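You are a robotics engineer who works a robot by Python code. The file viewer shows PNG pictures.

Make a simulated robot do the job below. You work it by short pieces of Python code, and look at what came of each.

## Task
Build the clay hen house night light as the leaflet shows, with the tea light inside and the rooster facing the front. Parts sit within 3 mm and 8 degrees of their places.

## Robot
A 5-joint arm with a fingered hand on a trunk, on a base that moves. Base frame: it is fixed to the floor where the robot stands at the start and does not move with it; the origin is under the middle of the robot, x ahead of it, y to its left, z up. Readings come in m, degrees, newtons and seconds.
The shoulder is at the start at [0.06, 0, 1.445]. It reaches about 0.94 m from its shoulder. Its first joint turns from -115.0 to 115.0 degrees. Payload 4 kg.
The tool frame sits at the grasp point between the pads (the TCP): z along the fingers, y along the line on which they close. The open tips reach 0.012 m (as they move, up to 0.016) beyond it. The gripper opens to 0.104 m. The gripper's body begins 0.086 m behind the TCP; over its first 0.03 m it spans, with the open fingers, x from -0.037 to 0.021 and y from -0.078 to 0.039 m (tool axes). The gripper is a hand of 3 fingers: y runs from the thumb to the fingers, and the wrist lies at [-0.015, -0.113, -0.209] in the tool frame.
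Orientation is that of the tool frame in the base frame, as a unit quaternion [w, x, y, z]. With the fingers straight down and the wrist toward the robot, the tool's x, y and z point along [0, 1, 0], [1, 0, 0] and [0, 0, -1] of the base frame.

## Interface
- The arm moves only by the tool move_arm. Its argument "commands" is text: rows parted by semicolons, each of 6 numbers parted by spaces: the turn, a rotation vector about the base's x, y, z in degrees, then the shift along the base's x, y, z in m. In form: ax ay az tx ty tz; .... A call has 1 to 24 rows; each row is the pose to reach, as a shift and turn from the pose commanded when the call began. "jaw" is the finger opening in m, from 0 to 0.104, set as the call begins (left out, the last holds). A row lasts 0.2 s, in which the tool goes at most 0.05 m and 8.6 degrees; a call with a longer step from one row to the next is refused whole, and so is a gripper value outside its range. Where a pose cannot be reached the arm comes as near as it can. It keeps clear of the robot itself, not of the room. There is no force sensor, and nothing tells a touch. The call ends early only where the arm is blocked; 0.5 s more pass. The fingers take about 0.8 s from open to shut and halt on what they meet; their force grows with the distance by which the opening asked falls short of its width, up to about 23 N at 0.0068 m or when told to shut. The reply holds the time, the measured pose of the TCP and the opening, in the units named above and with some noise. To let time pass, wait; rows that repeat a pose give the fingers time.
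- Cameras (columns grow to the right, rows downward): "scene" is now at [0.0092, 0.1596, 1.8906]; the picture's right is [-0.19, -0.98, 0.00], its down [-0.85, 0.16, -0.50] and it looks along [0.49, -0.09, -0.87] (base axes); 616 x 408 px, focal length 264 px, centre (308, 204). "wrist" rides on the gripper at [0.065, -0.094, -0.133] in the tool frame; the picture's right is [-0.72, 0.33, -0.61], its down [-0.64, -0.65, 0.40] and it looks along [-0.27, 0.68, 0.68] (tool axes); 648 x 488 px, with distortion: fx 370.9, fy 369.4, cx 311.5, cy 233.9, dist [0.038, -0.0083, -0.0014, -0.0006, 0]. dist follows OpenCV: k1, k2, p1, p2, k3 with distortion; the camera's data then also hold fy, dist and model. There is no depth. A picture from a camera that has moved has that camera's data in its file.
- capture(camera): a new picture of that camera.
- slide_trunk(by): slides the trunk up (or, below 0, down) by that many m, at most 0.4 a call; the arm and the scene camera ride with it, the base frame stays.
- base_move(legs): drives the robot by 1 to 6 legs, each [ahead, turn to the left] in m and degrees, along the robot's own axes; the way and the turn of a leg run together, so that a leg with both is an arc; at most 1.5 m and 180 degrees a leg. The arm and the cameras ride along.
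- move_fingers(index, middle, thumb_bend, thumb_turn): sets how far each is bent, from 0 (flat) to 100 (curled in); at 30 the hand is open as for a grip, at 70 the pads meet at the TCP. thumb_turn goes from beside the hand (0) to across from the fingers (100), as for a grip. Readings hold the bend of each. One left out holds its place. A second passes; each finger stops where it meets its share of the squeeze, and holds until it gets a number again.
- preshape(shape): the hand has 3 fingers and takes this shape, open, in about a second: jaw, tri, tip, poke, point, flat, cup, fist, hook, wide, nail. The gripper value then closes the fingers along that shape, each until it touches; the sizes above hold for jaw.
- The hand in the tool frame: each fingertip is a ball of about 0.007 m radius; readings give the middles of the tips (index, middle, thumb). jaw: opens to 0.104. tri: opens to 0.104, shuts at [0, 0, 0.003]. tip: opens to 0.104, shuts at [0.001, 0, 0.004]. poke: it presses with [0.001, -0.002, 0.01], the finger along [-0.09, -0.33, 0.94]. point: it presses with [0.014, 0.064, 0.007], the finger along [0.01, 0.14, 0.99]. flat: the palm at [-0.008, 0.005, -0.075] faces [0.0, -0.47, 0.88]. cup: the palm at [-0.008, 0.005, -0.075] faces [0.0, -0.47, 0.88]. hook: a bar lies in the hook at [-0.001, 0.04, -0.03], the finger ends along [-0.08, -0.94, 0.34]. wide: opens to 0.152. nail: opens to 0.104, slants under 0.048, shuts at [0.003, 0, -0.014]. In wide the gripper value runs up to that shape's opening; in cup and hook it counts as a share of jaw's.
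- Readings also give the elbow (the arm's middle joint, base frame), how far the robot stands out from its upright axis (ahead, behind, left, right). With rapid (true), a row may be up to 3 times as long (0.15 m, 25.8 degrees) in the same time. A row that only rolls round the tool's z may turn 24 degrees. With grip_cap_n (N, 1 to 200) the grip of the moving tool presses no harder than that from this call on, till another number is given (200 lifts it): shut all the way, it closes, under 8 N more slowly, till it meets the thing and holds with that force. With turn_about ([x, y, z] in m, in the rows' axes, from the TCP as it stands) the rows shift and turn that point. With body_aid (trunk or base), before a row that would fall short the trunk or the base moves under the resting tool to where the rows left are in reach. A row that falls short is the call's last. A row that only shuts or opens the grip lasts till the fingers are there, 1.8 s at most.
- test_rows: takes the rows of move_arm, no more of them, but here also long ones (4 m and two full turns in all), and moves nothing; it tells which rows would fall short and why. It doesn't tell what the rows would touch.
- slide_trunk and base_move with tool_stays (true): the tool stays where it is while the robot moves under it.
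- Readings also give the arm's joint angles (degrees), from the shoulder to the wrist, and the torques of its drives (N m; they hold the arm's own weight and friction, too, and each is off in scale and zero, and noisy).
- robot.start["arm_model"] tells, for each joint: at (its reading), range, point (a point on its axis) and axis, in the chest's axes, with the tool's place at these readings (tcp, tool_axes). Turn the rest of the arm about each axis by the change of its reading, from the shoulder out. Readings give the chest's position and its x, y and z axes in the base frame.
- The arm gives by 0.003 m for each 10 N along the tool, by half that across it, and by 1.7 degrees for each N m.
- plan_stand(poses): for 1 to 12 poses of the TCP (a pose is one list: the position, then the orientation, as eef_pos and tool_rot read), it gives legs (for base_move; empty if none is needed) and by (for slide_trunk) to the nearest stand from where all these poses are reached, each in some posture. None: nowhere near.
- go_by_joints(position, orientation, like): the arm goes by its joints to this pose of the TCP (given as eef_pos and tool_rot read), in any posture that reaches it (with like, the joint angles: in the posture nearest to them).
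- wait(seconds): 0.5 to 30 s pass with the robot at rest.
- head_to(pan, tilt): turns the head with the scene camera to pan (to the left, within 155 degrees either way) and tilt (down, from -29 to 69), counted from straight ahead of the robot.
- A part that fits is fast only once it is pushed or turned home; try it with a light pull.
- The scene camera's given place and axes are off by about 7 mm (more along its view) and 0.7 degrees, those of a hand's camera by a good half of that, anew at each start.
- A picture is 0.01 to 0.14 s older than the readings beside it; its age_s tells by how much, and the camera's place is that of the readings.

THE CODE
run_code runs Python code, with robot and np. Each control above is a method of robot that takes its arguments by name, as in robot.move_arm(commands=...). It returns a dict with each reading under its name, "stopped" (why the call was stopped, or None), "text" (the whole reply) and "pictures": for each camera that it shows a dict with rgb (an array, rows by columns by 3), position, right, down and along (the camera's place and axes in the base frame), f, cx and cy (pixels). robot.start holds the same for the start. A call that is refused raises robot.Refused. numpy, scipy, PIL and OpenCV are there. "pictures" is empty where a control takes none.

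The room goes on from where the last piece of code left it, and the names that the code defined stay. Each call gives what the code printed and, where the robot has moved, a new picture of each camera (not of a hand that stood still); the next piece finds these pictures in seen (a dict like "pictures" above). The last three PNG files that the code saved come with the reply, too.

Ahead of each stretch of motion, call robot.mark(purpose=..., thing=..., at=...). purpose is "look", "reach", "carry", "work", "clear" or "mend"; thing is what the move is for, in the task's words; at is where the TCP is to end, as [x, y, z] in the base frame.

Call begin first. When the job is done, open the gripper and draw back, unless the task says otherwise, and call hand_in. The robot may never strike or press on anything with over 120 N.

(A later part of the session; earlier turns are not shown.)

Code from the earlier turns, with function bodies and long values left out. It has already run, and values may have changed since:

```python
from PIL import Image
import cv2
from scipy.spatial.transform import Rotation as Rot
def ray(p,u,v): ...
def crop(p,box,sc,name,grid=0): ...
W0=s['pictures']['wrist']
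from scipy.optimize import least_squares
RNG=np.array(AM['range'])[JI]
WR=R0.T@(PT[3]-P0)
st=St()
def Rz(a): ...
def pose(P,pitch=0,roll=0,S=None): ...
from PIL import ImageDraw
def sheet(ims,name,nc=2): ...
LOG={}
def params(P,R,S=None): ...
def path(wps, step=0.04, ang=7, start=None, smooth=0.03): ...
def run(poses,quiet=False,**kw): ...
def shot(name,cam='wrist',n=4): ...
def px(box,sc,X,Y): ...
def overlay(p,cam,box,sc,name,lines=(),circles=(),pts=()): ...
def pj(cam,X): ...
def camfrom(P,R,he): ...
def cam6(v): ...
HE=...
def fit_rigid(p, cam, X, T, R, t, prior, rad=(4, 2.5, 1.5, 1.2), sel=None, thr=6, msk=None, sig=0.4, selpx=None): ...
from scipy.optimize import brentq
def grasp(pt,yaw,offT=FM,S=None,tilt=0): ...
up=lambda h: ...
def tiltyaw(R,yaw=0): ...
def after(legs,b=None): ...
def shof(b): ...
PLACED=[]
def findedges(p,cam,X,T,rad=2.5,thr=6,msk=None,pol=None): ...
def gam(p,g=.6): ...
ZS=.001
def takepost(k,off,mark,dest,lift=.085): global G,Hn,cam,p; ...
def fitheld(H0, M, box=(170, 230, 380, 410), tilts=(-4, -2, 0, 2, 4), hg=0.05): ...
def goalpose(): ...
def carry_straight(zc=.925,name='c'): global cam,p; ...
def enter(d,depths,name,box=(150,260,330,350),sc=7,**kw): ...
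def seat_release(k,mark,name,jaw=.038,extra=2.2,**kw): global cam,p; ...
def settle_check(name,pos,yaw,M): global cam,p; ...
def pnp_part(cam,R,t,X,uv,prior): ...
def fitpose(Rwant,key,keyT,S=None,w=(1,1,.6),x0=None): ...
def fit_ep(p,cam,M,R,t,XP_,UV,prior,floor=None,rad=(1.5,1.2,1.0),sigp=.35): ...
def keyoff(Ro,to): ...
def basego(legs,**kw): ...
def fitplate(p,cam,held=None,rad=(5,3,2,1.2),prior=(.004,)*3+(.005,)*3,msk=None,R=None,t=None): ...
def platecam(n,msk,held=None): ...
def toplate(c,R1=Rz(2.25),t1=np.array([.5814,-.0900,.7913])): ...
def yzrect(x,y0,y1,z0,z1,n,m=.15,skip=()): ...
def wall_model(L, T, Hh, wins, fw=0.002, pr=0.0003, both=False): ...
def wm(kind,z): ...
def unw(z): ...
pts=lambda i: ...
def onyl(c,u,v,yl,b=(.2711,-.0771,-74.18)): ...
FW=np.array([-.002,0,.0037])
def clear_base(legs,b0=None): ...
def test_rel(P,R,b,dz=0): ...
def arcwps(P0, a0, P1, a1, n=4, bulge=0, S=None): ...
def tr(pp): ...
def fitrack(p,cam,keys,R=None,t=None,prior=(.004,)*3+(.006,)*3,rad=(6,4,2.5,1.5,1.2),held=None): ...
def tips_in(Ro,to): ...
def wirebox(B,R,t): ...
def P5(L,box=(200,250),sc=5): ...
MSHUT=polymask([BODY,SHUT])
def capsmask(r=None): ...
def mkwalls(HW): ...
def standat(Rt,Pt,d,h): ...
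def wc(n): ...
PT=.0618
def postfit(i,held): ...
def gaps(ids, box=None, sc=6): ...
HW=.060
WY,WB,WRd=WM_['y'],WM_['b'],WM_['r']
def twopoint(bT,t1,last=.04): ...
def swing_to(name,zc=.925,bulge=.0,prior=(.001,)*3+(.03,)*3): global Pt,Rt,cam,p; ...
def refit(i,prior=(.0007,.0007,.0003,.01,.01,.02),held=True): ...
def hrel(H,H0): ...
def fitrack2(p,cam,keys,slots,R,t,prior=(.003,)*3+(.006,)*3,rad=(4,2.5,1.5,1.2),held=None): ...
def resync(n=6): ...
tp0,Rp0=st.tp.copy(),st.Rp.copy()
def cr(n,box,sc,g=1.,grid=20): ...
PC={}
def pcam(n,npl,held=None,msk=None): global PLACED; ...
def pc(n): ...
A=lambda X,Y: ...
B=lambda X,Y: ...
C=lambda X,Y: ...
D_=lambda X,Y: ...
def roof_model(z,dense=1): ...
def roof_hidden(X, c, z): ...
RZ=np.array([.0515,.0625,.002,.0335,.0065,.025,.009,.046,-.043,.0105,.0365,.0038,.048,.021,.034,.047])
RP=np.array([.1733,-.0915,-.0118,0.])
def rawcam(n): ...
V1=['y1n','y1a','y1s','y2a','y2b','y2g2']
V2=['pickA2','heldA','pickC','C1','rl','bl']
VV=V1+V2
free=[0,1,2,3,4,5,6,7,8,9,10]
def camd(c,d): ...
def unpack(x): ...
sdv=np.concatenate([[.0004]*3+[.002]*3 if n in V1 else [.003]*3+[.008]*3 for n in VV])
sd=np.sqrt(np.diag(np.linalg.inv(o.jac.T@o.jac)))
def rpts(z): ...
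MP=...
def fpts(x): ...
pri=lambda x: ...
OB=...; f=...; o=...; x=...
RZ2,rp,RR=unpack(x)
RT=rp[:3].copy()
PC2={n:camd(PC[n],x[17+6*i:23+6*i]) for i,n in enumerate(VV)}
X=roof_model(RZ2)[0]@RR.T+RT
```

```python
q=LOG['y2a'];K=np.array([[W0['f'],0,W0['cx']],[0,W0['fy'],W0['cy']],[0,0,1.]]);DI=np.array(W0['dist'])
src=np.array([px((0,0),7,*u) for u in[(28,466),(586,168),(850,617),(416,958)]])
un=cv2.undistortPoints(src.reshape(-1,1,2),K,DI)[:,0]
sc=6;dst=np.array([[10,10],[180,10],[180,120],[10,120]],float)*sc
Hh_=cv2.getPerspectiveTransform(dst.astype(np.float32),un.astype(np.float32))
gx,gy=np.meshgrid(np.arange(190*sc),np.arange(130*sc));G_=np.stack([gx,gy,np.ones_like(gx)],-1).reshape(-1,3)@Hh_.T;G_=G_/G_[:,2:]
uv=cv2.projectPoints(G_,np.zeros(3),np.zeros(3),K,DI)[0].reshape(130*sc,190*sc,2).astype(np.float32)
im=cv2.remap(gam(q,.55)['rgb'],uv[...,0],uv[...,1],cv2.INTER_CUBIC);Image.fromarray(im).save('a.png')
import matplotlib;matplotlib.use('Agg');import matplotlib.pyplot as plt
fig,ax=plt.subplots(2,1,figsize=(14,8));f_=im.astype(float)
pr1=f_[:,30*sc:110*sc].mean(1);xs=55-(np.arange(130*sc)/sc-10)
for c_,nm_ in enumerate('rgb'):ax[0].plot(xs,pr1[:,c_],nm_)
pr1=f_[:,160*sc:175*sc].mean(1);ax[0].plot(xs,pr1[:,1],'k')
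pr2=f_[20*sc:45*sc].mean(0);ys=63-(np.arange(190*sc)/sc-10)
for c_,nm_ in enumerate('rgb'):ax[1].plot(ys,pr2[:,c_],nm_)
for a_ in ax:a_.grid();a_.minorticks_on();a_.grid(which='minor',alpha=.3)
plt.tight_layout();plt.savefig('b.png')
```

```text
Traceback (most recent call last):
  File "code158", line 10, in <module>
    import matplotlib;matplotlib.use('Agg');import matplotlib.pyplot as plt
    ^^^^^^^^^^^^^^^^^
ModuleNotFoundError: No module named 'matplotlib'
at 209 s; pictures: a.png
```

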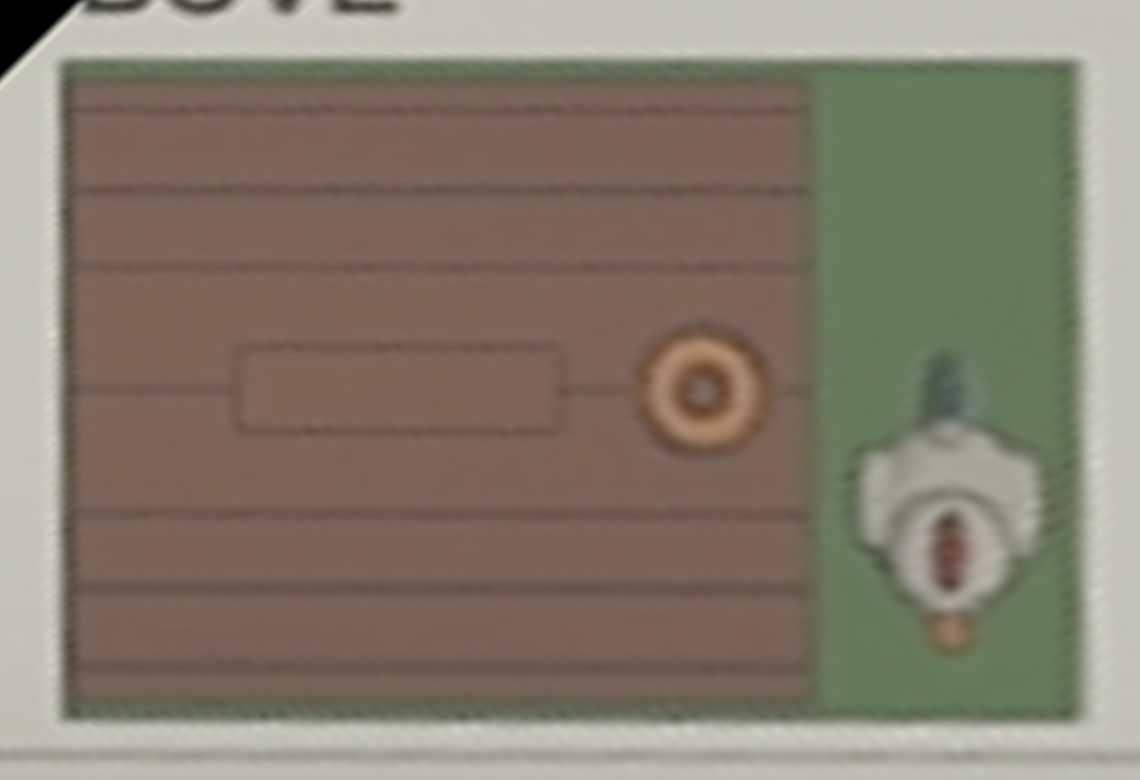

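```python
pri=lambda x:np.r_[x[17:]/(sdv*1.5),(x[:11]-RZ[free])/.003,(x[2]-.003)/.0004,(x[1]-.0619)/.00005]
for ra in(1.5,1.2,1.1):
    z,rp,Rr_=unpack(x);X,T,tag=roof_model(z);OB=[]
    for i,n in enumerate(VV):
        c=camd(PC[n],x[17+6*i:23+6*i]);v=~roof_hidden(X,Rr_.T@(c['position']-rp[:3]),z)&(tag!='s')&((tag!='et')|(X[:,0]>0))&((tag!='eb')|(X[:,0]<0))
        if n=='bl': v&=False
        uv,nn,ok=findedges(LOG[n],c,X@Rr_.T+rp[:3],T@Rr_.T,rad=ra,thr=3.,msk=MSHUT);OB.append((uv,nn,ok&v))
    o=least_squares(f,x,x_scale=1e-3,max_nfev=25);x=o.x
print((x[:14]*1000).round(2),np.degrees(x[14:17]).round(2),np.median(abs(o.fun))*.5)
RZ2,rp,RR=unpack(x);RT=rp[:3].copy();PC2={n:camd(PC[n],x[17+6*i:23+6*i]) for i,n in enumerate(VV)}
# peg
for n,bx,uvs in(('pickC',(120,0),[(691,1293-800),(605,1293-800),(650,1268-800),(650,1319-800)]),('pickA2',(90,50),[(775,568),(679,590),(722,545),(737,604)])):
    c=LOG[n]|PC2[n]
    for u in uvs:
        o_,d_=ray(c,*px(bx,4,*u));o_=RR.T@(o_-RT);d_=RR.T@d_;ax_=np.array([0,RZ2[8]]);t_=((ax_-o_[:2])@d_[:2])/(d_[:2]@d_[:2]);Q=o_+d_*t_;print(n,(Q*1000).round(1),round(np.hypot(*(Q[:2]-ax_))*1000,2))
HG=np.array([0,.005,.0385])   # grip point on the handle, roof frame
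pk=st.tp0+st.Rp0@(RT+RR@HG);pl=st.tp0+st.Rp0@(np.array([0,0,ZS+PT])+HG);print(pk,pl,np.degrees(np.arctan2(*(pk-pl)[[1,0]])))
```

```text
[ 51.29  61.86   3.08  32.99   6.73  26.57   7.13  45.51 -44.1   10.86  35.92 174.51 -91.67 -14.31] [ 0.2  -0.21  0.31] 0.3169296553545316
pickC [ -0.1 -44.3  49.2] 0.17
pickC [  0. -44.  34.] 0.06
pickC [  1.6 -40.7  42.3] 3.73
pickC [ -1.8 -47.7  41.9] 4.05
pickA2 [ -0.6 -45.4  50.2] 1.47
pickA2 [  0.2 -43.5  32.9] 0.64
pickA2 [  1.5 -40.3  43.3] 4.09
pickA2 [ -1.7 -47.9  41.7] 4.12
[ 0.7595 -0.1711  0.8152] [ 0.5813 -0.0865  0.8923] -25.401897835977568
at 209 s; pictures: none, as the robot has not moved
```

```python
st.tp,st.Rp=tp0,Rp0
robot.mark(purpose='clear',thing='right yellow side wall',at=list(st.cP+up(.06)))
pi,ro=params(st.cP,st.cR)[:2]
r=run([pose(st.cP+up(.0015),pi,ro)]*2,jaw=.03);print(r['joint torques'])
if r['width']>.014:
    P0=st.cP.copy();r=run([pose(P0+up(h),pi,ro) for h in(.01,.03,.055,.065)])
st.mask=None
PLACED.append((*WY,Rz(-90),np.array([-.0002,-.0458,ZS+HW+.001])));PLALL=list(PLACED)
p=shot('y2r',n=6);cam=camfrom(st.cP,st.cR,HE)
st.Rp,st.tp,P1=fitplate(p,cam)
for i in(5,6,7):refit(i,(.001,.001,.0015,.02,.02,.02),held=False)
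overlay(p,cam,(130,250,400,488),5,'a.png',pts=P1)
```

```text
t 209.4 P [ 0.5866 -0.1394  0.8479] err mm [-0.406   0.2496 -0.4004] rot [ 0.05 -0.02 -0.02] w 0.0245 q [ 82.7  93.6 111.3 -62.2  33.9] chest 1.4443
[0.09, -15.54, -0.07, 2.31, 0.03, -0.67, 0.09]
t 210.7 P [ 0.5864 -0.1394  0.9135] err mm [-0.606   0.2496  0.1996] rot [ 0.05 -0.02 -0.02] w 0.0307 q [ 82.8  82.9 122.9 -63.1  33.9] chest 1.4443
 fit n 289 med px 0.32 d mm [ 0.06 -0.03 -0.04] deg [ 0.03 -0.08  0.04] sd [0.05 0.09 0.22] [0.05 0.06 0.05]
  plate moved [1.07 1.59 1.15] [ 0.14 -0.09 -0.02]
 fit n 138 med px 0.32 d mm [ 0.14 -2.28 -3.15] deg [-1.2  -0.13 -0.19] sd [0.05 0.39 1.34] [0.92 0.12 0.08]
5 [36.13 -2.48 58.55] [-1.2  -0.07 -0.19]
 fit n 16 med px 0.31 d mm [-0.13 -0.01  0.02] deg [0.25 1.16 2.05] sd [0.45 1.   1.32] [1.11 0.2  0.52]
6 [-36.14   0.19  62.02] [0.3  1.15 2.05]
 fit n 52 med px 0.19 d mm [0.73 0.22 0.56] deg [-0.    1.    0.13] sd [0.13 0.41 1.18] [0.15 0.44 0.34]
7 [  0.54 -45.61  62.56] [0.04 1.   0.13]
at 211 s; pictures: scene, wrist, a.png
```

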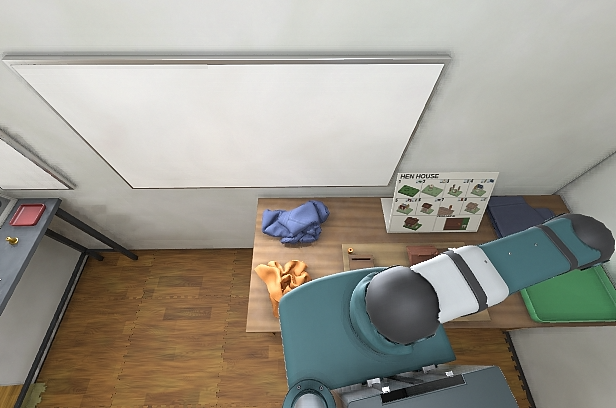

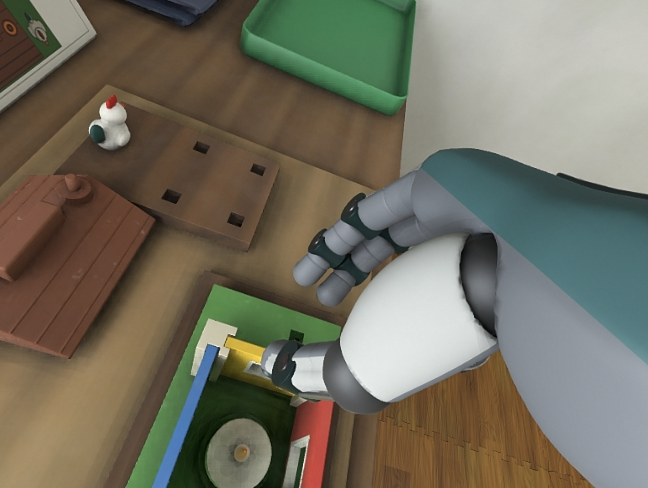

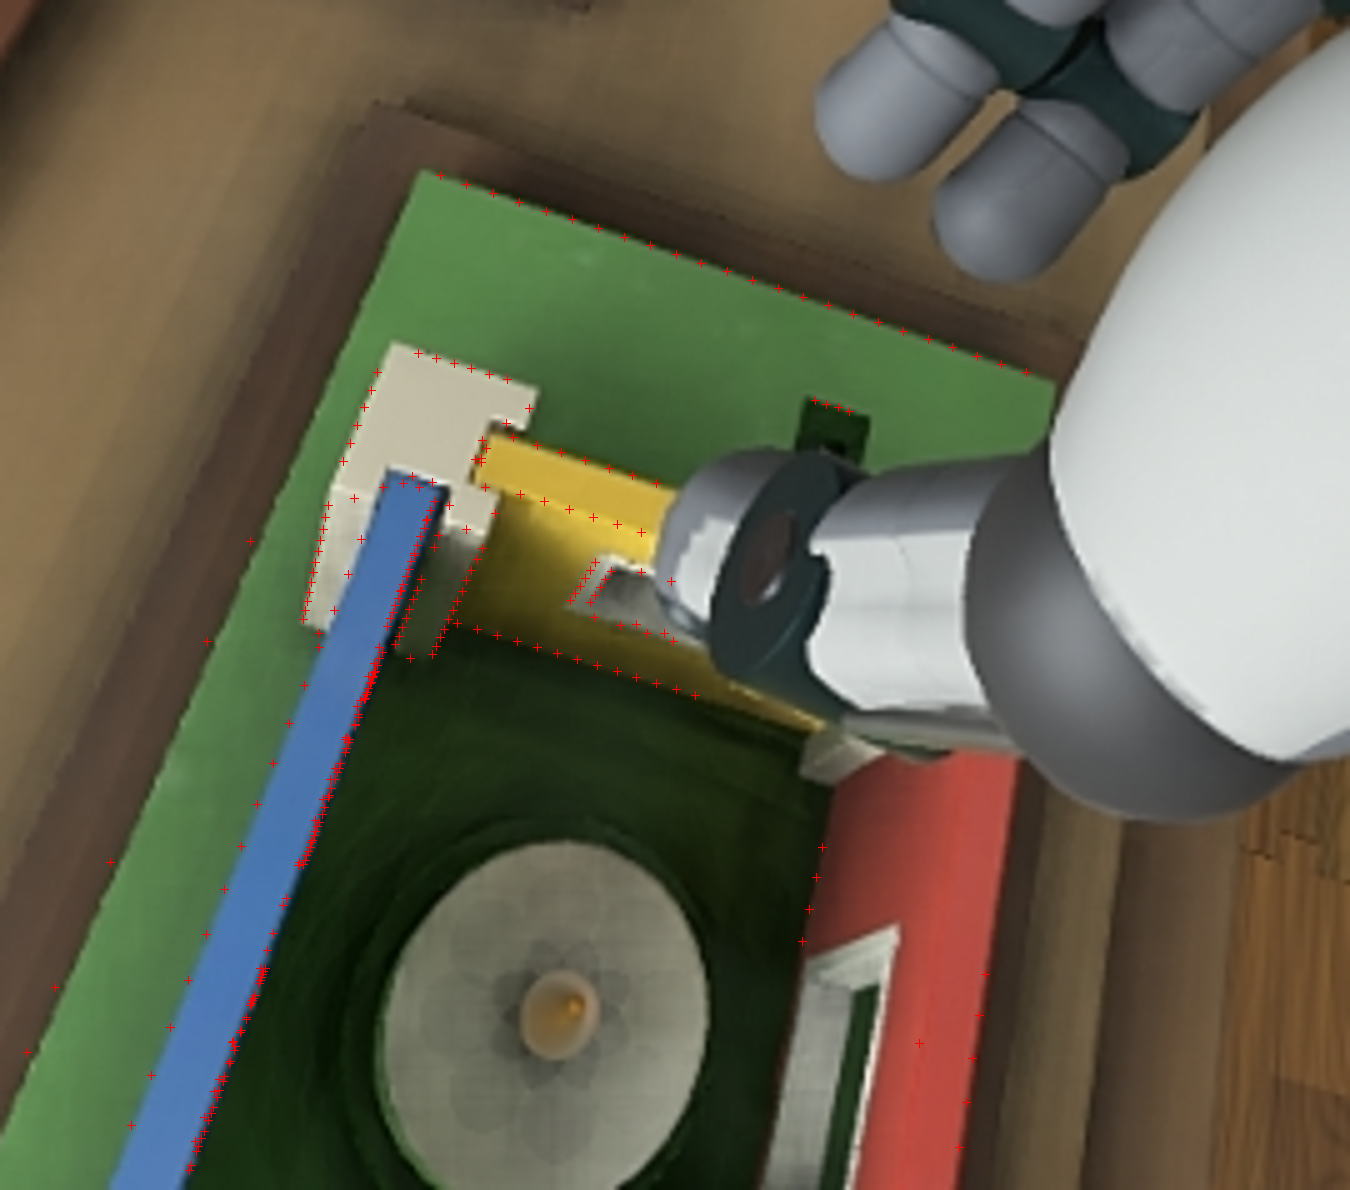

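```python
FH=FW+[0,-.001,0]
pk=st.tp+st.Rp@(RT+RR@HG);pl=st.tp+st.Rp@(np.array([0,0,ZS+PT])+HG)
def dbear(b):
    S=shof(b);return grasp(pk,2.4,FH,S=S)[5]-grasp(pl,2.2,FH,S=S)[5]+.0-.2
for t in(30,36,42,48,54):
    a=brentq(lambda a:dbear(after([[a,t]])),-.5,-.08);b=after([[a,t]]);S=shof(b)
    P,R,pi,ro,th,az=grasp(pk,2.4,FH,S=S);Pl,Rl=grasp(pl,2.2,FH,S=S)[:2]
    print(t,round(a,3),b,S,clear_base([[a,t]]),'th',round(th,1),'az',round(az,1),'dpick',np.hypot(*(P+R@WR-S)[:2]).round(3),np.linalg.norm(P+R@WR-S).round(3),'dplace',np.hypot(*(Pl+Rl@WR-S)[:2]).round(3))
print(RNG)
am=robot.start['arm_model'];print(am)
```

```text
30 -0.23 [ 0.1797  0.0612 42.082 ] [0.2243 0.1014 1.4443] [0.368 0.508 0.111] th -23.5 az -25.5 dpick 0.468 0.634 dplace 0.271
36 -0.225 [ 0.1905  0.0536 48.082 ] [0.2306 0.0983 1.4443] [0.368 0.502 0.111] th -23.5 az -25.5 dpick 0.461 0.629 dplace 0.264
42 -0.221 [ 0.2013  0.0468 54.082 ] [0.2365 0.0954 1.4443] [0.368 0.497 0.111] th -23.5 az -25.5 dpick 0.455 0.624 dplace 0.257
48 -0.217 [ 0.2121  0.0407 60.082 ] [0.242  0.0927 1.4443] [0.368 0.493 0.111] th -23.5 az -25.5 dpick 0.448 0.62 dplace 0.251
54 -0.213 [ 0.2229  0.0353 66.082 ] [0.2472 0.0901 1.4443] [0.368 0.49  0.111] th -23.5 az -25.5 dpick 0.443 0.616 dplace 0.245
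[[-112.  112.]
 [ -18.  155.]
 [   2.  147.]
 [-115.  115.]
 [-172.  172.]]
{'at': [68.36, 66.89, 0.0, 146.68, 0.0, -70.55, 0.33], 'range': [[-112.0, 112.0], [-18.0, 155.0], [0.0, 0.0], [2.0, 147.0], [0.0, 0.0], [-115.0, 115.0], [-172.0, 172.0]], 'point': [[0.06, 0.0001, -0.0999], [0.06, 0.0001, 0.0001], [0.0945, -0.087, 0.04], [0.1805, -0.3037, 0.0989], [0.1688, -0.2743, -0.0163], [0.1197, -0.1504, -0.2172], [0.1352, -0.1895, -0.2732]], 'axis': [[0.0, 0.0, -1.0], [0.9295, 0.3687, 0.0], [0.0, 0.0, 0.0], [0.9295, 0.3687, 0.0], [0.0, 0.0, 0.0], [0.9295, 0.3687, 0.0], [0.2218, -0.5593, -0.7988]], 'slides': [False, False, False, False, False, False, False], 'tcp': [0.1758, -0.2503, -0.4264], 'tool_axes': [[0.9312, 0.3645, 0.0034], [0.3645, -0.9312, -0.0002], [0.0031, 0.0015, -1.0]]}
at 211 s; pictures: none, as the robot has not moved
```

```python
robot.mark(purpose='reach',thing='roof',at=list(pk+up(.003)))
a=brentq(lambda a:dbear(after([[a,36]])),-.5,-.08)
basego([[a,36]])
st.cP,st.cR=pose(st.P,*params(st.P,st.R)[:2])
p=shot('h4',n=6);cam=camfrom(st.cP,st.cR,HE)
st.Rp,st.tp,P1=fitplate(p,cam,R=st.Rp0,t=st.tp0+[0,.002,0]);print(st.tp,tiltyaw(st.Rp))
for i in(4,5,6,7):refit(i,(.001,.001,.0015,.02,.02,.02),held=False)
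overlay(p,cam,(60,60,420,420),4,'a.png',pts=P1)
```

```text
stopped None False chest [0.1908 0.0516 1.4449] 48.58 sh [0.2305 0.0966 1.4449]
t 212.9 P [ 0.5333 -0.0708  0.9142] err mm [-3.0717  0.6178  0.8996] rot [ 0.03  0.06 -0.01] w 0.0307 q [ 82.7  82.9 122.9 -63.1  34. ] chest 1.4449
 fit n 585 med px 0.24 d mm [-0.04 -0.03 -0.04] deg [-0.02  0.04 -0.01] sd [0.05 0.04 0.09] [0.04 0.05 0.02]
  plate moved [-0.86 -0.36  0.91] [0.12 0.24 0.27]
[ 0.5806 -0.0899  0.7919] [0.12 0.24 2.52]
 fit n 118 med px 0.14 d mm [ 0.   -0.04  0.2 ] deg [ 0.01  0.19 -0.48] sd [0.27 0.19 0.74] [0.09 0.32 0.12]
4 [-0.3  45.46 61.4 ] [ 0.02  0.19 -0.48]
 fit n 124 med px 0.13 d mm [-0.14 -0.28  0.79] deg [-0.26  0.   -0.11] sd [0.34 0.24 0.7 ] [0.34 0.12 0.18]
5 [35.94 -0.47 62.49] [-0.26  0.02 -0.12]
 fit n 60 med px 0.14 d mm [ 0.02 -0.17  0.03] deg [-0.12 -0.26  0.5 ] sd [0.19 0.4  1.2 ] [0.64 0.22 0.16]
6 [-35.99   0.03  62.03] [-0.14 -0.25  0.5 ]
 fit n 59 med px 0.15 d mm [0.55 0.6  0.23] deg [-0.24  0.63 -0.39] sd [0.47 0.64 0.96] [0.2  0.73 0.49]
7 [  0.37 -45.23  62.23] [-0.21  0.64 -0.39]
at 213 s; pictures: scene, wrist, a.png
```

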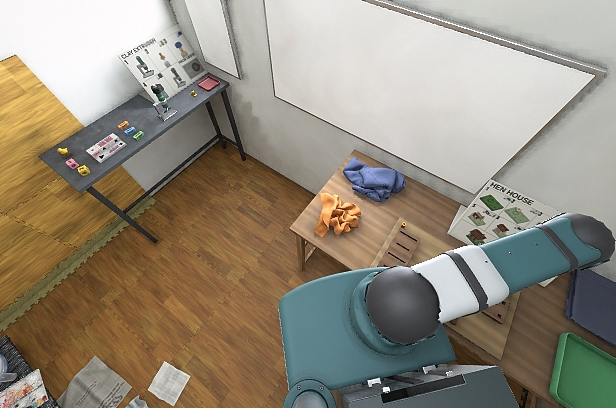

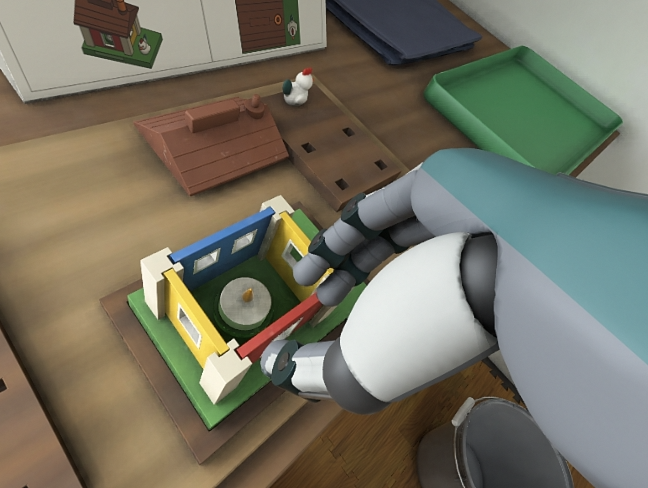

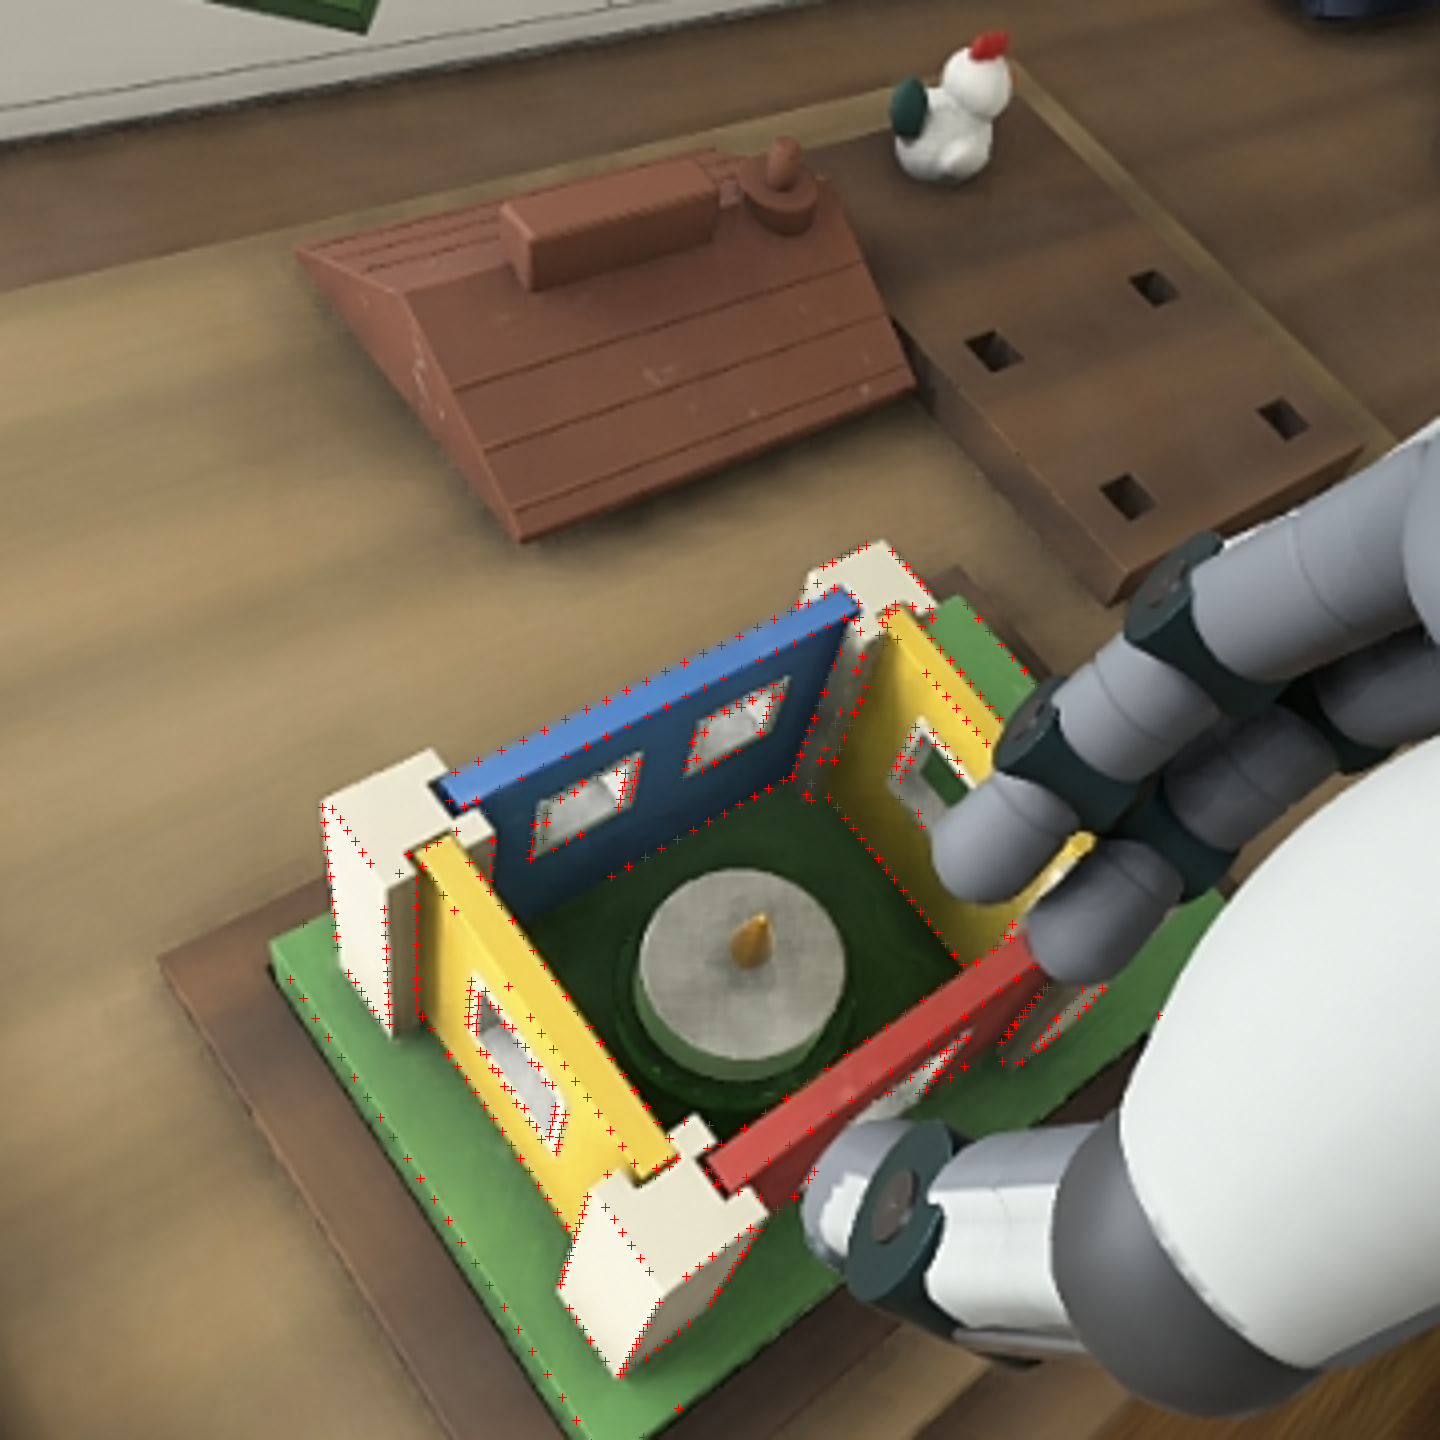

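```python
RFX,RFT,RFG=roof_model(RZ2)
def fitroof(p,cam,R,t,prior,rad=(4,2.5,1.5,1.2),thr=3.5):
    c_=R.T@(cam['position']-t)
    v=~roof_hidden(RFX,c_,RZ2)&(RFG!='s')&((RFG!='et')|(RFX[:,0]>0))&((RFG!='eb')|(RFX[:,0]<0))
    return fit_rigid(p,cam,RFX[v],RFT[v],R,t,prior,rad=rad,thr=thr,msk=capsmask())
Ro,to,P2=fitroof(p,cam,st.Rp@RR,st.tp+st.Rp@RT,(.002,)*3+(.004,)*3,rad=(2.5,1.5,1.2))
print(to,tiltyaw(Ro))
HG=np.array([0,.0005,.0378])
P,R,pi,ro,th,az=grasp(to+Ro@HG,tiltyaw(Ro)[2],FH);print(P,pi,ro,th,az)
pp=path([(P+[-.02,.01,.065],pi,ro),(P+up(.03),pi,ro)],step=.045,ang=8,smooth=.03);print(np.array([q[0] for q in pp]).round(3),tr(pp))
run(pp)
p=shot('fh');cam=camfrom(st.cP,st.cR,HE)
Ro,to,P2=fitroof(p,cam,Ro,to,(.003,)*3+(.008,)*3,rad=(6,4,2.5,1.5,1.2));print(to,tiltyaw(Ro))
overlay(gam(p,.7),cam,(130,170,450,488),4,'a.png',pts=P2)
```

```text
fit n 164 med px 0.41 d mm [ 1.99 -1.75 -2.02] deg [-0.38  0.56 -0.18] sd [0.35 0.27 0.37] [0.12 0.12 0.11]
[ 0.7609 -0.1755  0.7746] [-0.45  1.12  2.55]
[ 0.7625 -0.1713  0.815 ] 6.181019843623574 -36.58135202886787 -24.065972372142003 -25.87307628761696
[[ 0.543 -0.075  0.913]
 [ 0.563 -0.084  0.909]
 [ 0.583 -0.092  0.906]
 [ 0.603 -0.101  0.903]
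 [ 0.623 -0.11   0.899]
 [ 0.644 -0.119  0.896]
 [ 0.664 -0.127  0.893]
 [ 0.685 -0.136  0.889]
 [ 0.706 -0.145  0.886]
 [ 0.727 -0.155  0.882]
 [ 0.752 -0.166  0.863]
 [ 0.762 -0.171  0.845]] every row is in reach
t 215.8 P [ 0.7601 -0.1708  0.8447] err mm [-2.3994  0.4796 -0.2968] rot [-0.02  0.13 -0.01] w 0.0307 q [ 74.5  95.5  69.4 -28.  -36.7] chest 1.4458
 fit n 118 med px 0.34 d mm [-1.8   1.24  1.2 ] deg [ 0.81  0.58 -0.35] sd [0.08 0.09 0.11] [0.08 0.06 0.06]
[ 0.7591 -0.1742  0.7758] [0.38 1.68 2.21]
at 216 s; pictures: scene, wrist, a.png
```

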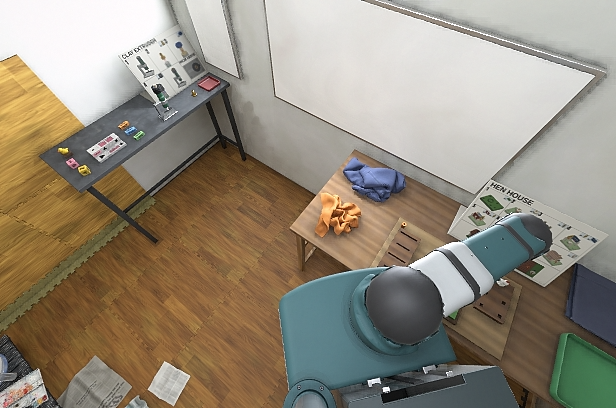

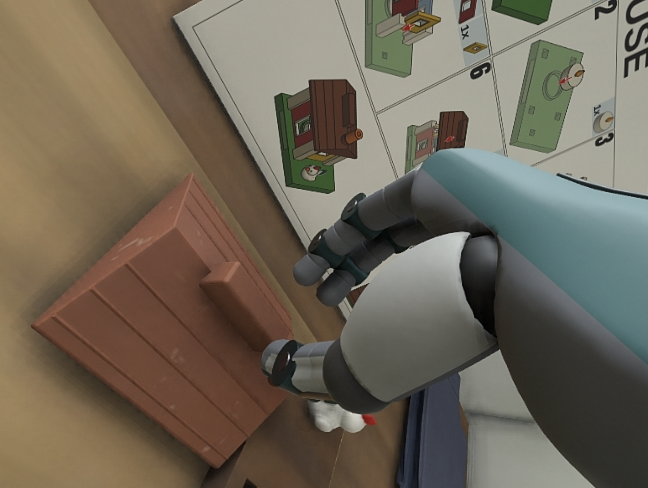

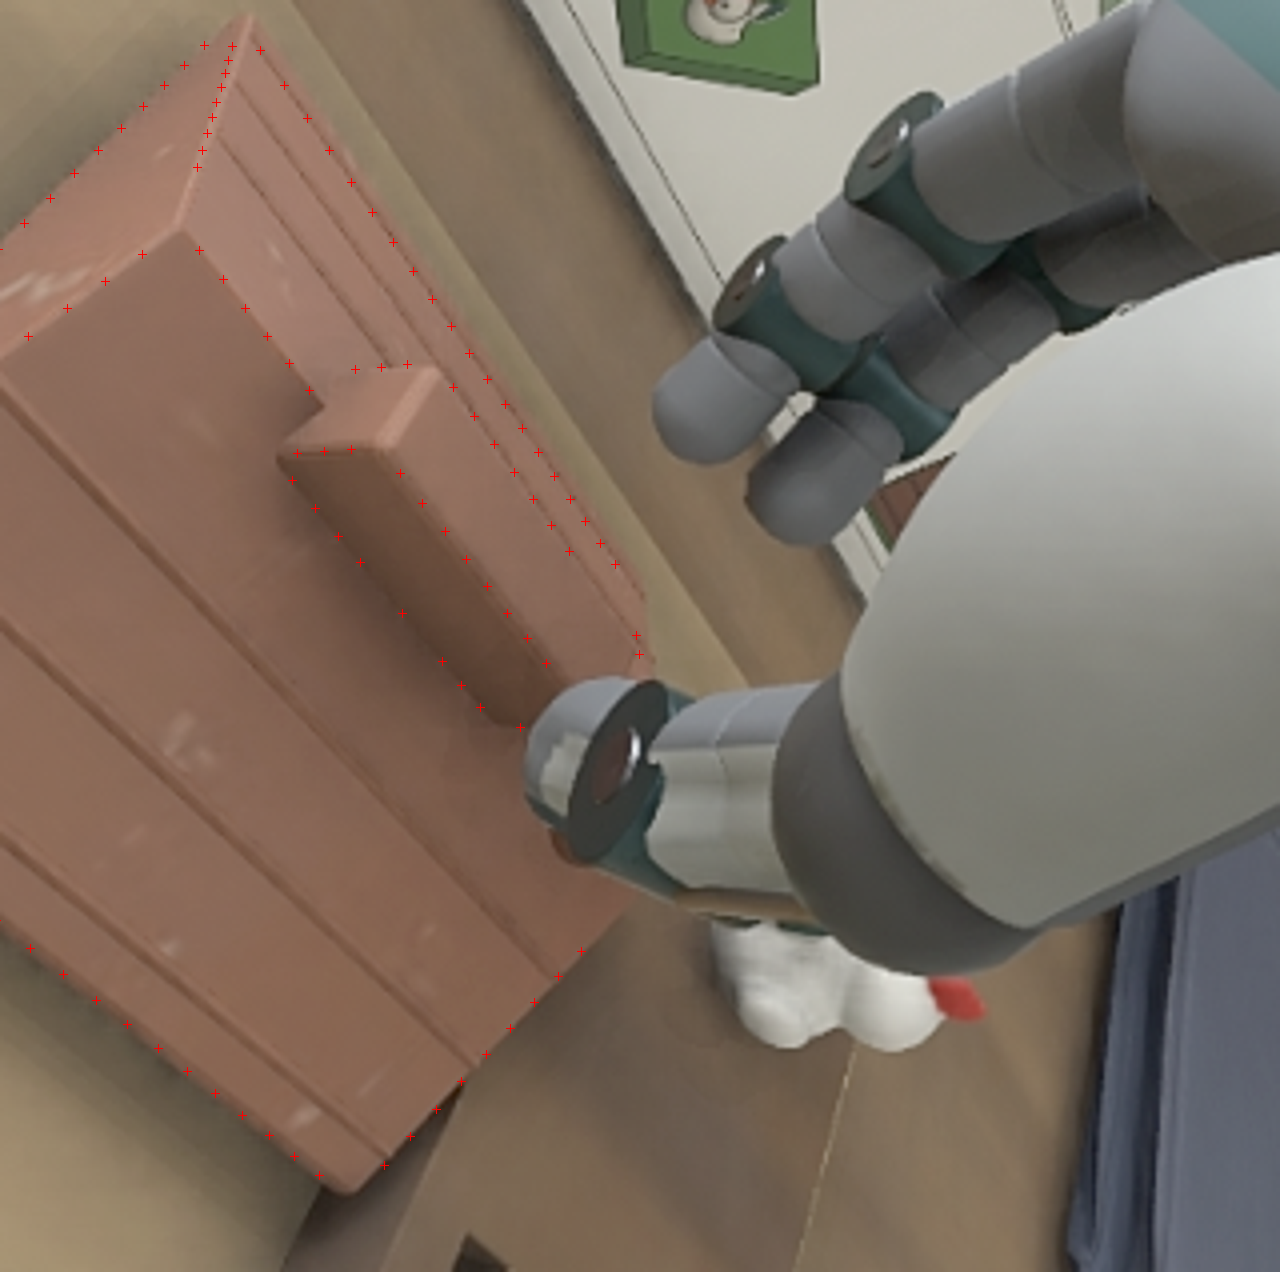

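```python
def rooflines(R,t,z=None):
    a,l,e,h,hw,hl,hy,ht,by,br,bz=(RZ2 if z is None else z)[:11];zs=h-(h-e)*hw/a
    L=[[(-a,-l,0),(-a,l,0),(a,l,0),(a,l,e),(0,l,h),(-a,l,e),(-a,-l,e),(0,-l,h),(a,-l,e),(a,l,e)],[(0,l,h),(0,hy+hl,h),(-hw,hy+hl,zs),(-hw,hy-hl,zs),(-hw,hy-hl,ht),(-hw,hy+hl,ht),(hw,hy+hl,ht),(hw,hy-hl,ht)]]
    o=[]
    for l_ in L:
        l_=np.array(l_,float);o.append(np.vstack([np.linspace(l_[i],l_[i+1],8) for i in range(len(l_)-1)])@R.T+t)
    return o
p=shot('fh',n=10)
R1=Rot.from_rotvec(np.radians([.1,.35,0])).as_matrix()@Rz(2.4)
R1,t1,P2=fitroof(p,cam,R1,np.array([.7605,-.1745,.777]),(.003,)*3+(.0005,.0005,.008),rad=(6,4,2.5,1.5,1.2));print(t1,tiltyaw(R1))
overlay(gam(p,.7),cam,(20,165,310,480),5,'a.png',lines=rooflines(R1,t1))
crop(gam(p,.7),(20,165,310,480),5,'b.png')
```

```text
fit n 117 med px 0.54 d mm [-0.59  0.32 -0.64] deg [-0.03  0.05  0.37] sd [0.07 0.08 0.13] [0.03 0.03 0.05]
[ 0.7599 -0.1742  0.7764] [0.08 0.39 2.77]
at 216 s; pictures: a.png, b.png
```

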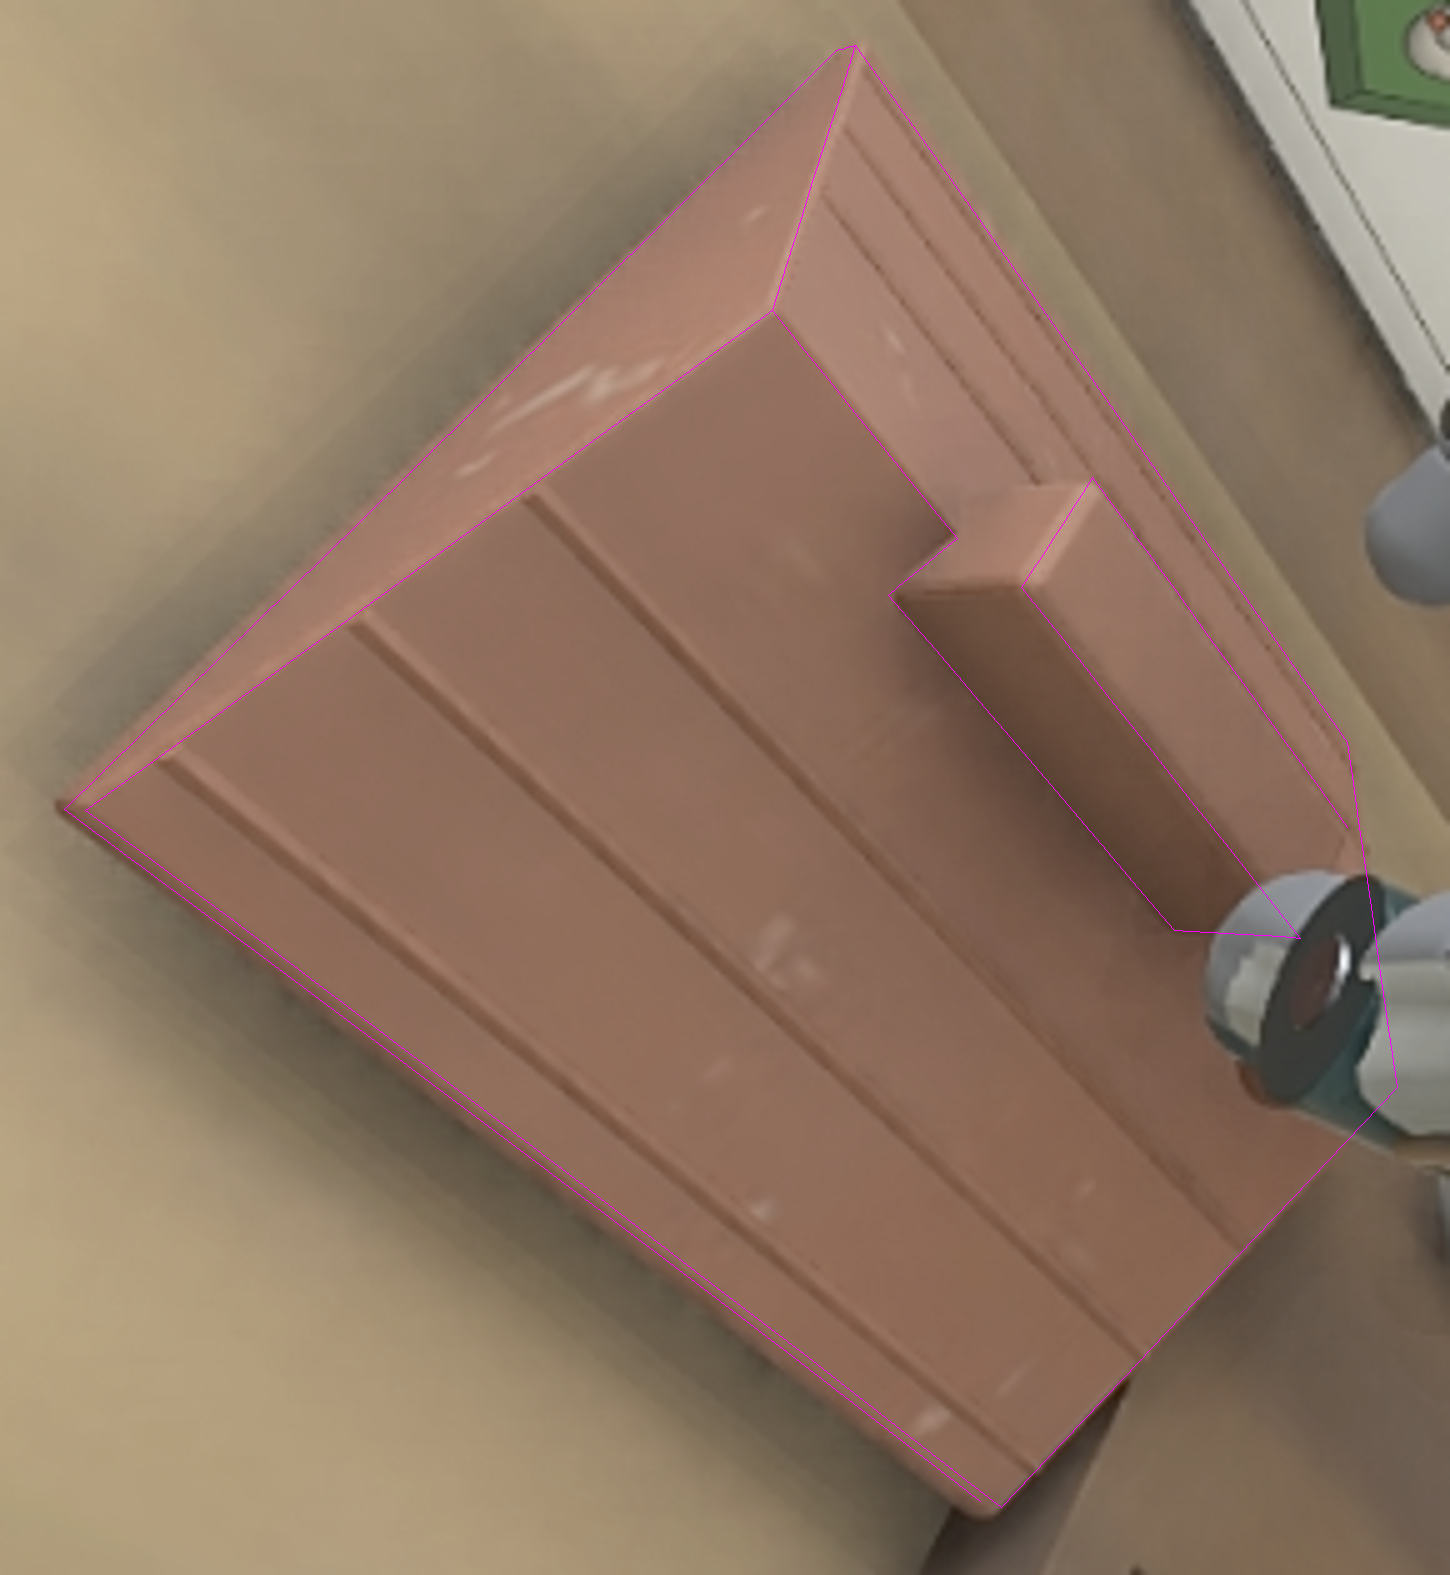

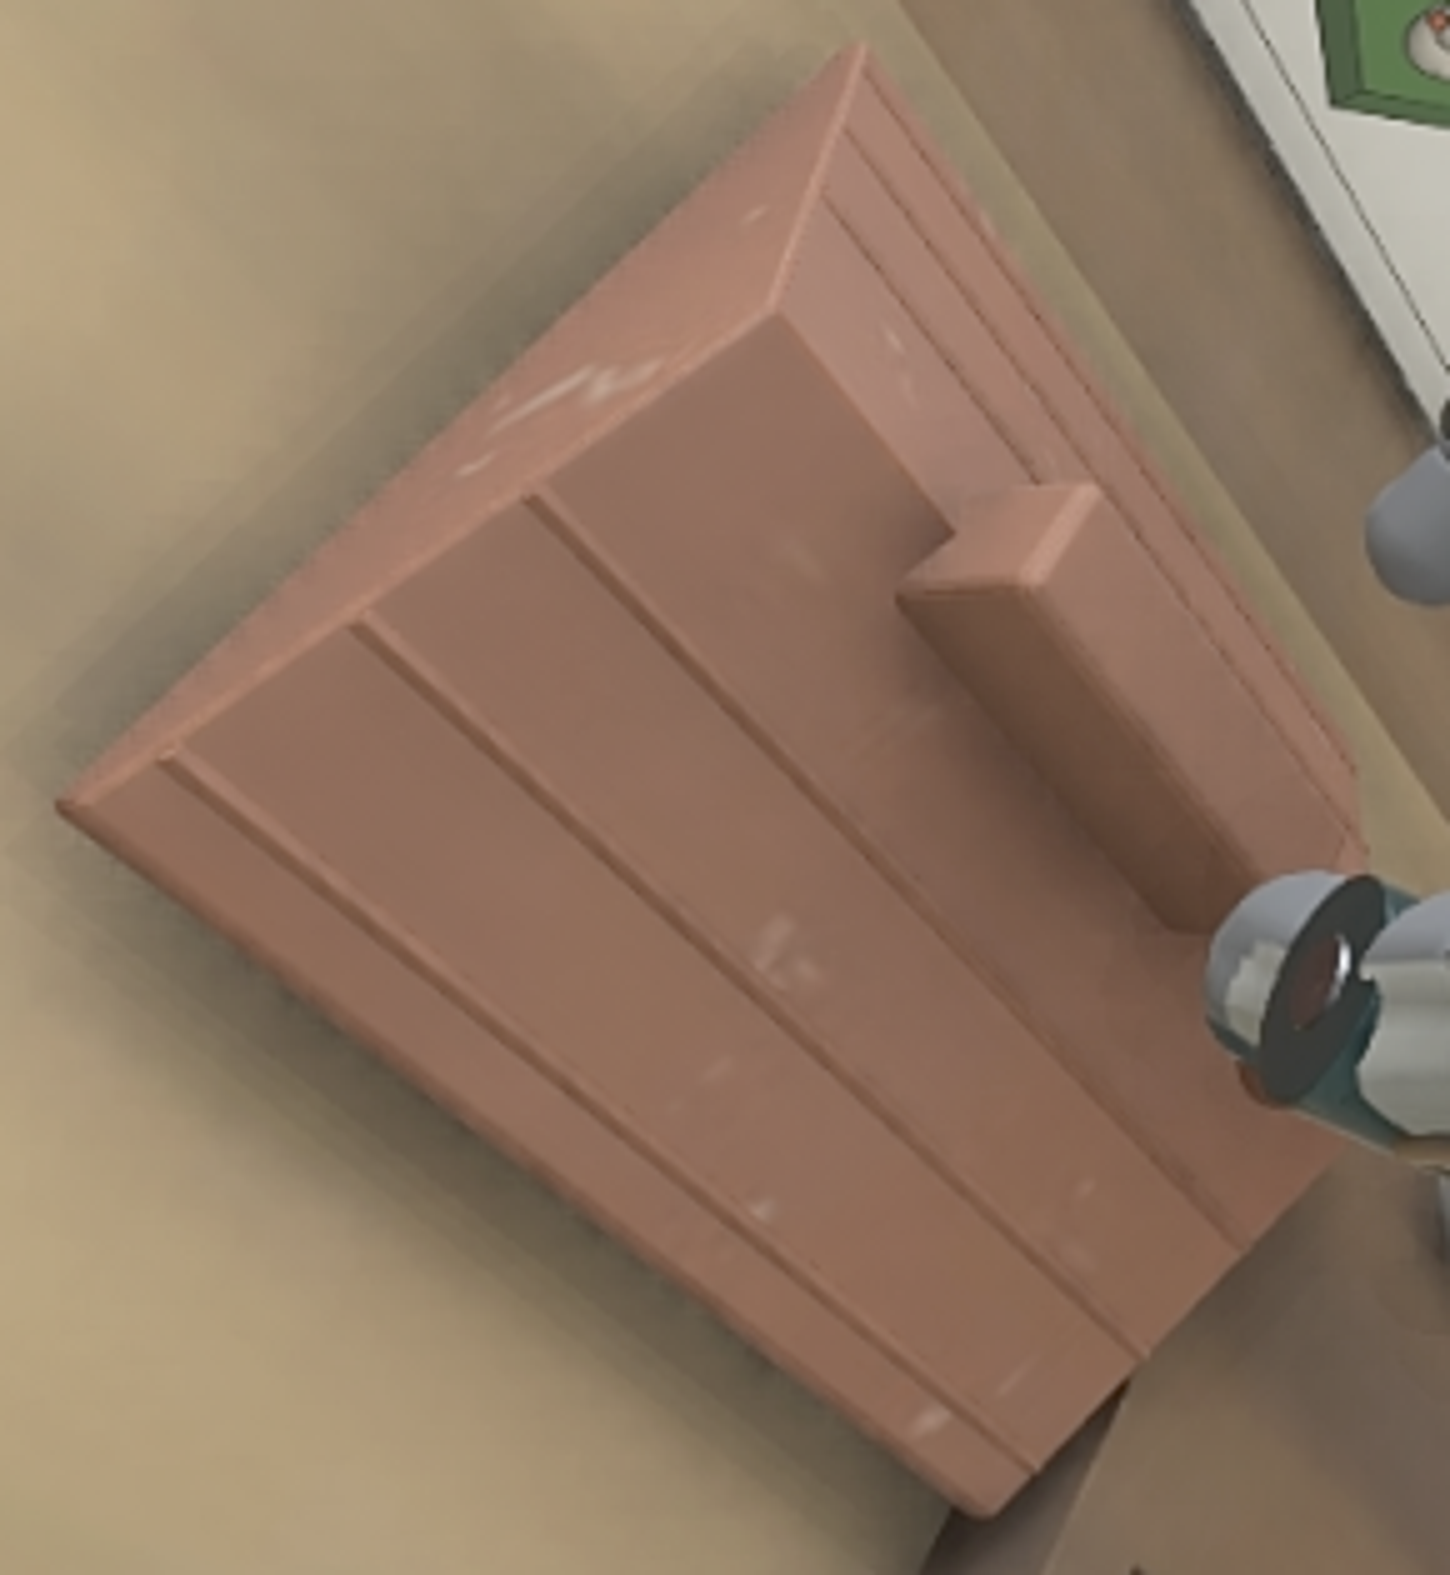

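```python
def chroma(q):
    if '_ch' not in q:
        f_=q['rgb'].astype(float);c_=(f_[...,0]-f_[...,1])/(f_[...,0]+f_[...,1]+10)*600
        q['_ch']=dict(rgb=np.repeat(np.clip(c_,-100,200)[...,None],3,2))
    return q['_ch']
def roofedges(q,c,R,t,z,ra,msk):
    X,T,tag=roof_model(z);cl=R.T@(c['position']-t)
    v=~roof_hidden(X,cl,z)&(tag!='s')&((tag!='et')|(X[:,0]>0))&((tag!='eb')|(X[:,0]<0))
    sil=(tag=='eb')|(tag=='et')|(tag=='gb')|((tag=='g')&(np.sign(X[:,1])*cl[1]<z[1]))
    v&=~((tag=='h')&(X[:,2]>z[7]-1e-5))&(tag!='b')&~((tag=='g')&~sil&False)
    Xw,Tw=X@R.T+t,T@R.T
    uv,nn,ok=findedges(q,c,Xw,Tw,rad=ra,thr=3.,msk=msk);u2,n2,o2=findedges(chroma(q),c,Xw,Tw,rad=ra+.5,thr=8,msk=msk)
    uv[sil]=u2[sil];ok[sil]=o2[sil];return uv,nn,ok&v,sil
q=LOG['h4'];c=camfrom(q['cP'],q['cR'],HE);Cm=np.stack([c['right'],c['down'],c['along']],1);PC['h4']=cam6(np.r_[st.Rp.T@(c['position']-st.tp),Rot.from_matrix(st.Rp.T@Cm).as_rotvec()])
Cm=np.stack([cam['right'],cam['down'],cam['along']],1);PC['fh']=cam6(np.r_[RT+RR@R1.T@(cam['position']-t1),Rot.from_matrix(RR@R1.T@Cm).as_rotvec()])
if 'fh' not in VV:
    VV=VV+['h4','fh'];x=np.r_[x,np.zeros(12)];sdv=np.r_[sdv,[.0004]*3+[.002]*3,[.003]*3+[.008]*3]
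MO=capsmask()
pri=lambda x:np.r_[x[17:]/(sdv*1.5),(x[:11]-RZ2[free])/.002,(x[2]-.003)/.0006,(x[1]-.0619)/.0001]
for ra in(2.5,2,1.5,1.2):
    z,rp,Rr_=unpack(x);OB=[]
    for i,n in enumerate(VV):
        uv,nn,ok,sil=roofedges(LOG[n],camd(PC[n],x[17+6*i:23+6*i]),Rr_,rp[:3],z,ra,MO if n in('h4','fh') else MSHUT);OB.append((uv,nn,ok&(n!='bl')))
    o=least_squares(f,x,x_scale=1e-3,max_nfev=15);x=o.x
    print((x[:14]*1000).round(2),np.degrees(x[14:17]).round(2),np.median(abs(o.fun))*.5)
print((x[17:].reshape(-1,6)*[1000,1000,1000,57.3,57.3,57.3]).round(1)[-2:])
RZ3,rp,RR3=unpack(x);c=camd(PC['fh'],x[-6:]);uv,nn,ok=OB[-1]
im=overlay(gam(p,.7),c,(20,165,310,480),4,None,lines=rooflines(RR3,rp[:3],RZ3));dr=ImageDraw.Draw(im)
for u,v in (uv[ok]-[20,165]+.5)*4: dr.ellipse([u-2,v-2,u+2,v+2],outline=(0,255,255))
im.save('a.png')
```

```text
[ 51.67  61.89   5.05  34.13   6.9   26.39   7.32  45.62 -44.1   10.86  35.92 173.15 -90.71 -13.87] [-0.04 -0.02  0.85] 0.3475742271782975
[ 51.75  61.87   5.22  34.56   6.9   26.34   7.3   45.7  -44.1   10.86  35.92 173.53 -91.13 -14.58] [-0.09 -0.17  0.78] 0.3429580496872351
[ 51.74  61.87   5.28  34.65   6.91  26.29   7.34  45.54 -44.1   10.86  35.92 173.58 -91.2  -14.73] [-0.09 -0.2   0.77] 0.3304831763455264
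[ 51.74  61.86   5.31  34.66   6.92  26.28   7.35  45.53 -44.1   10.86  35.92 173.55 -91.16 -14.7 ] [-0.08 -0.2   0.79] 0.3222658581035728
[[ 0.  -0.1  0.2  0.1 -0.  -0. ]
 [ 0.5  0.2  1.3 -0.1  0.6  0.3]]
at 216 s; pictures: a.png
```

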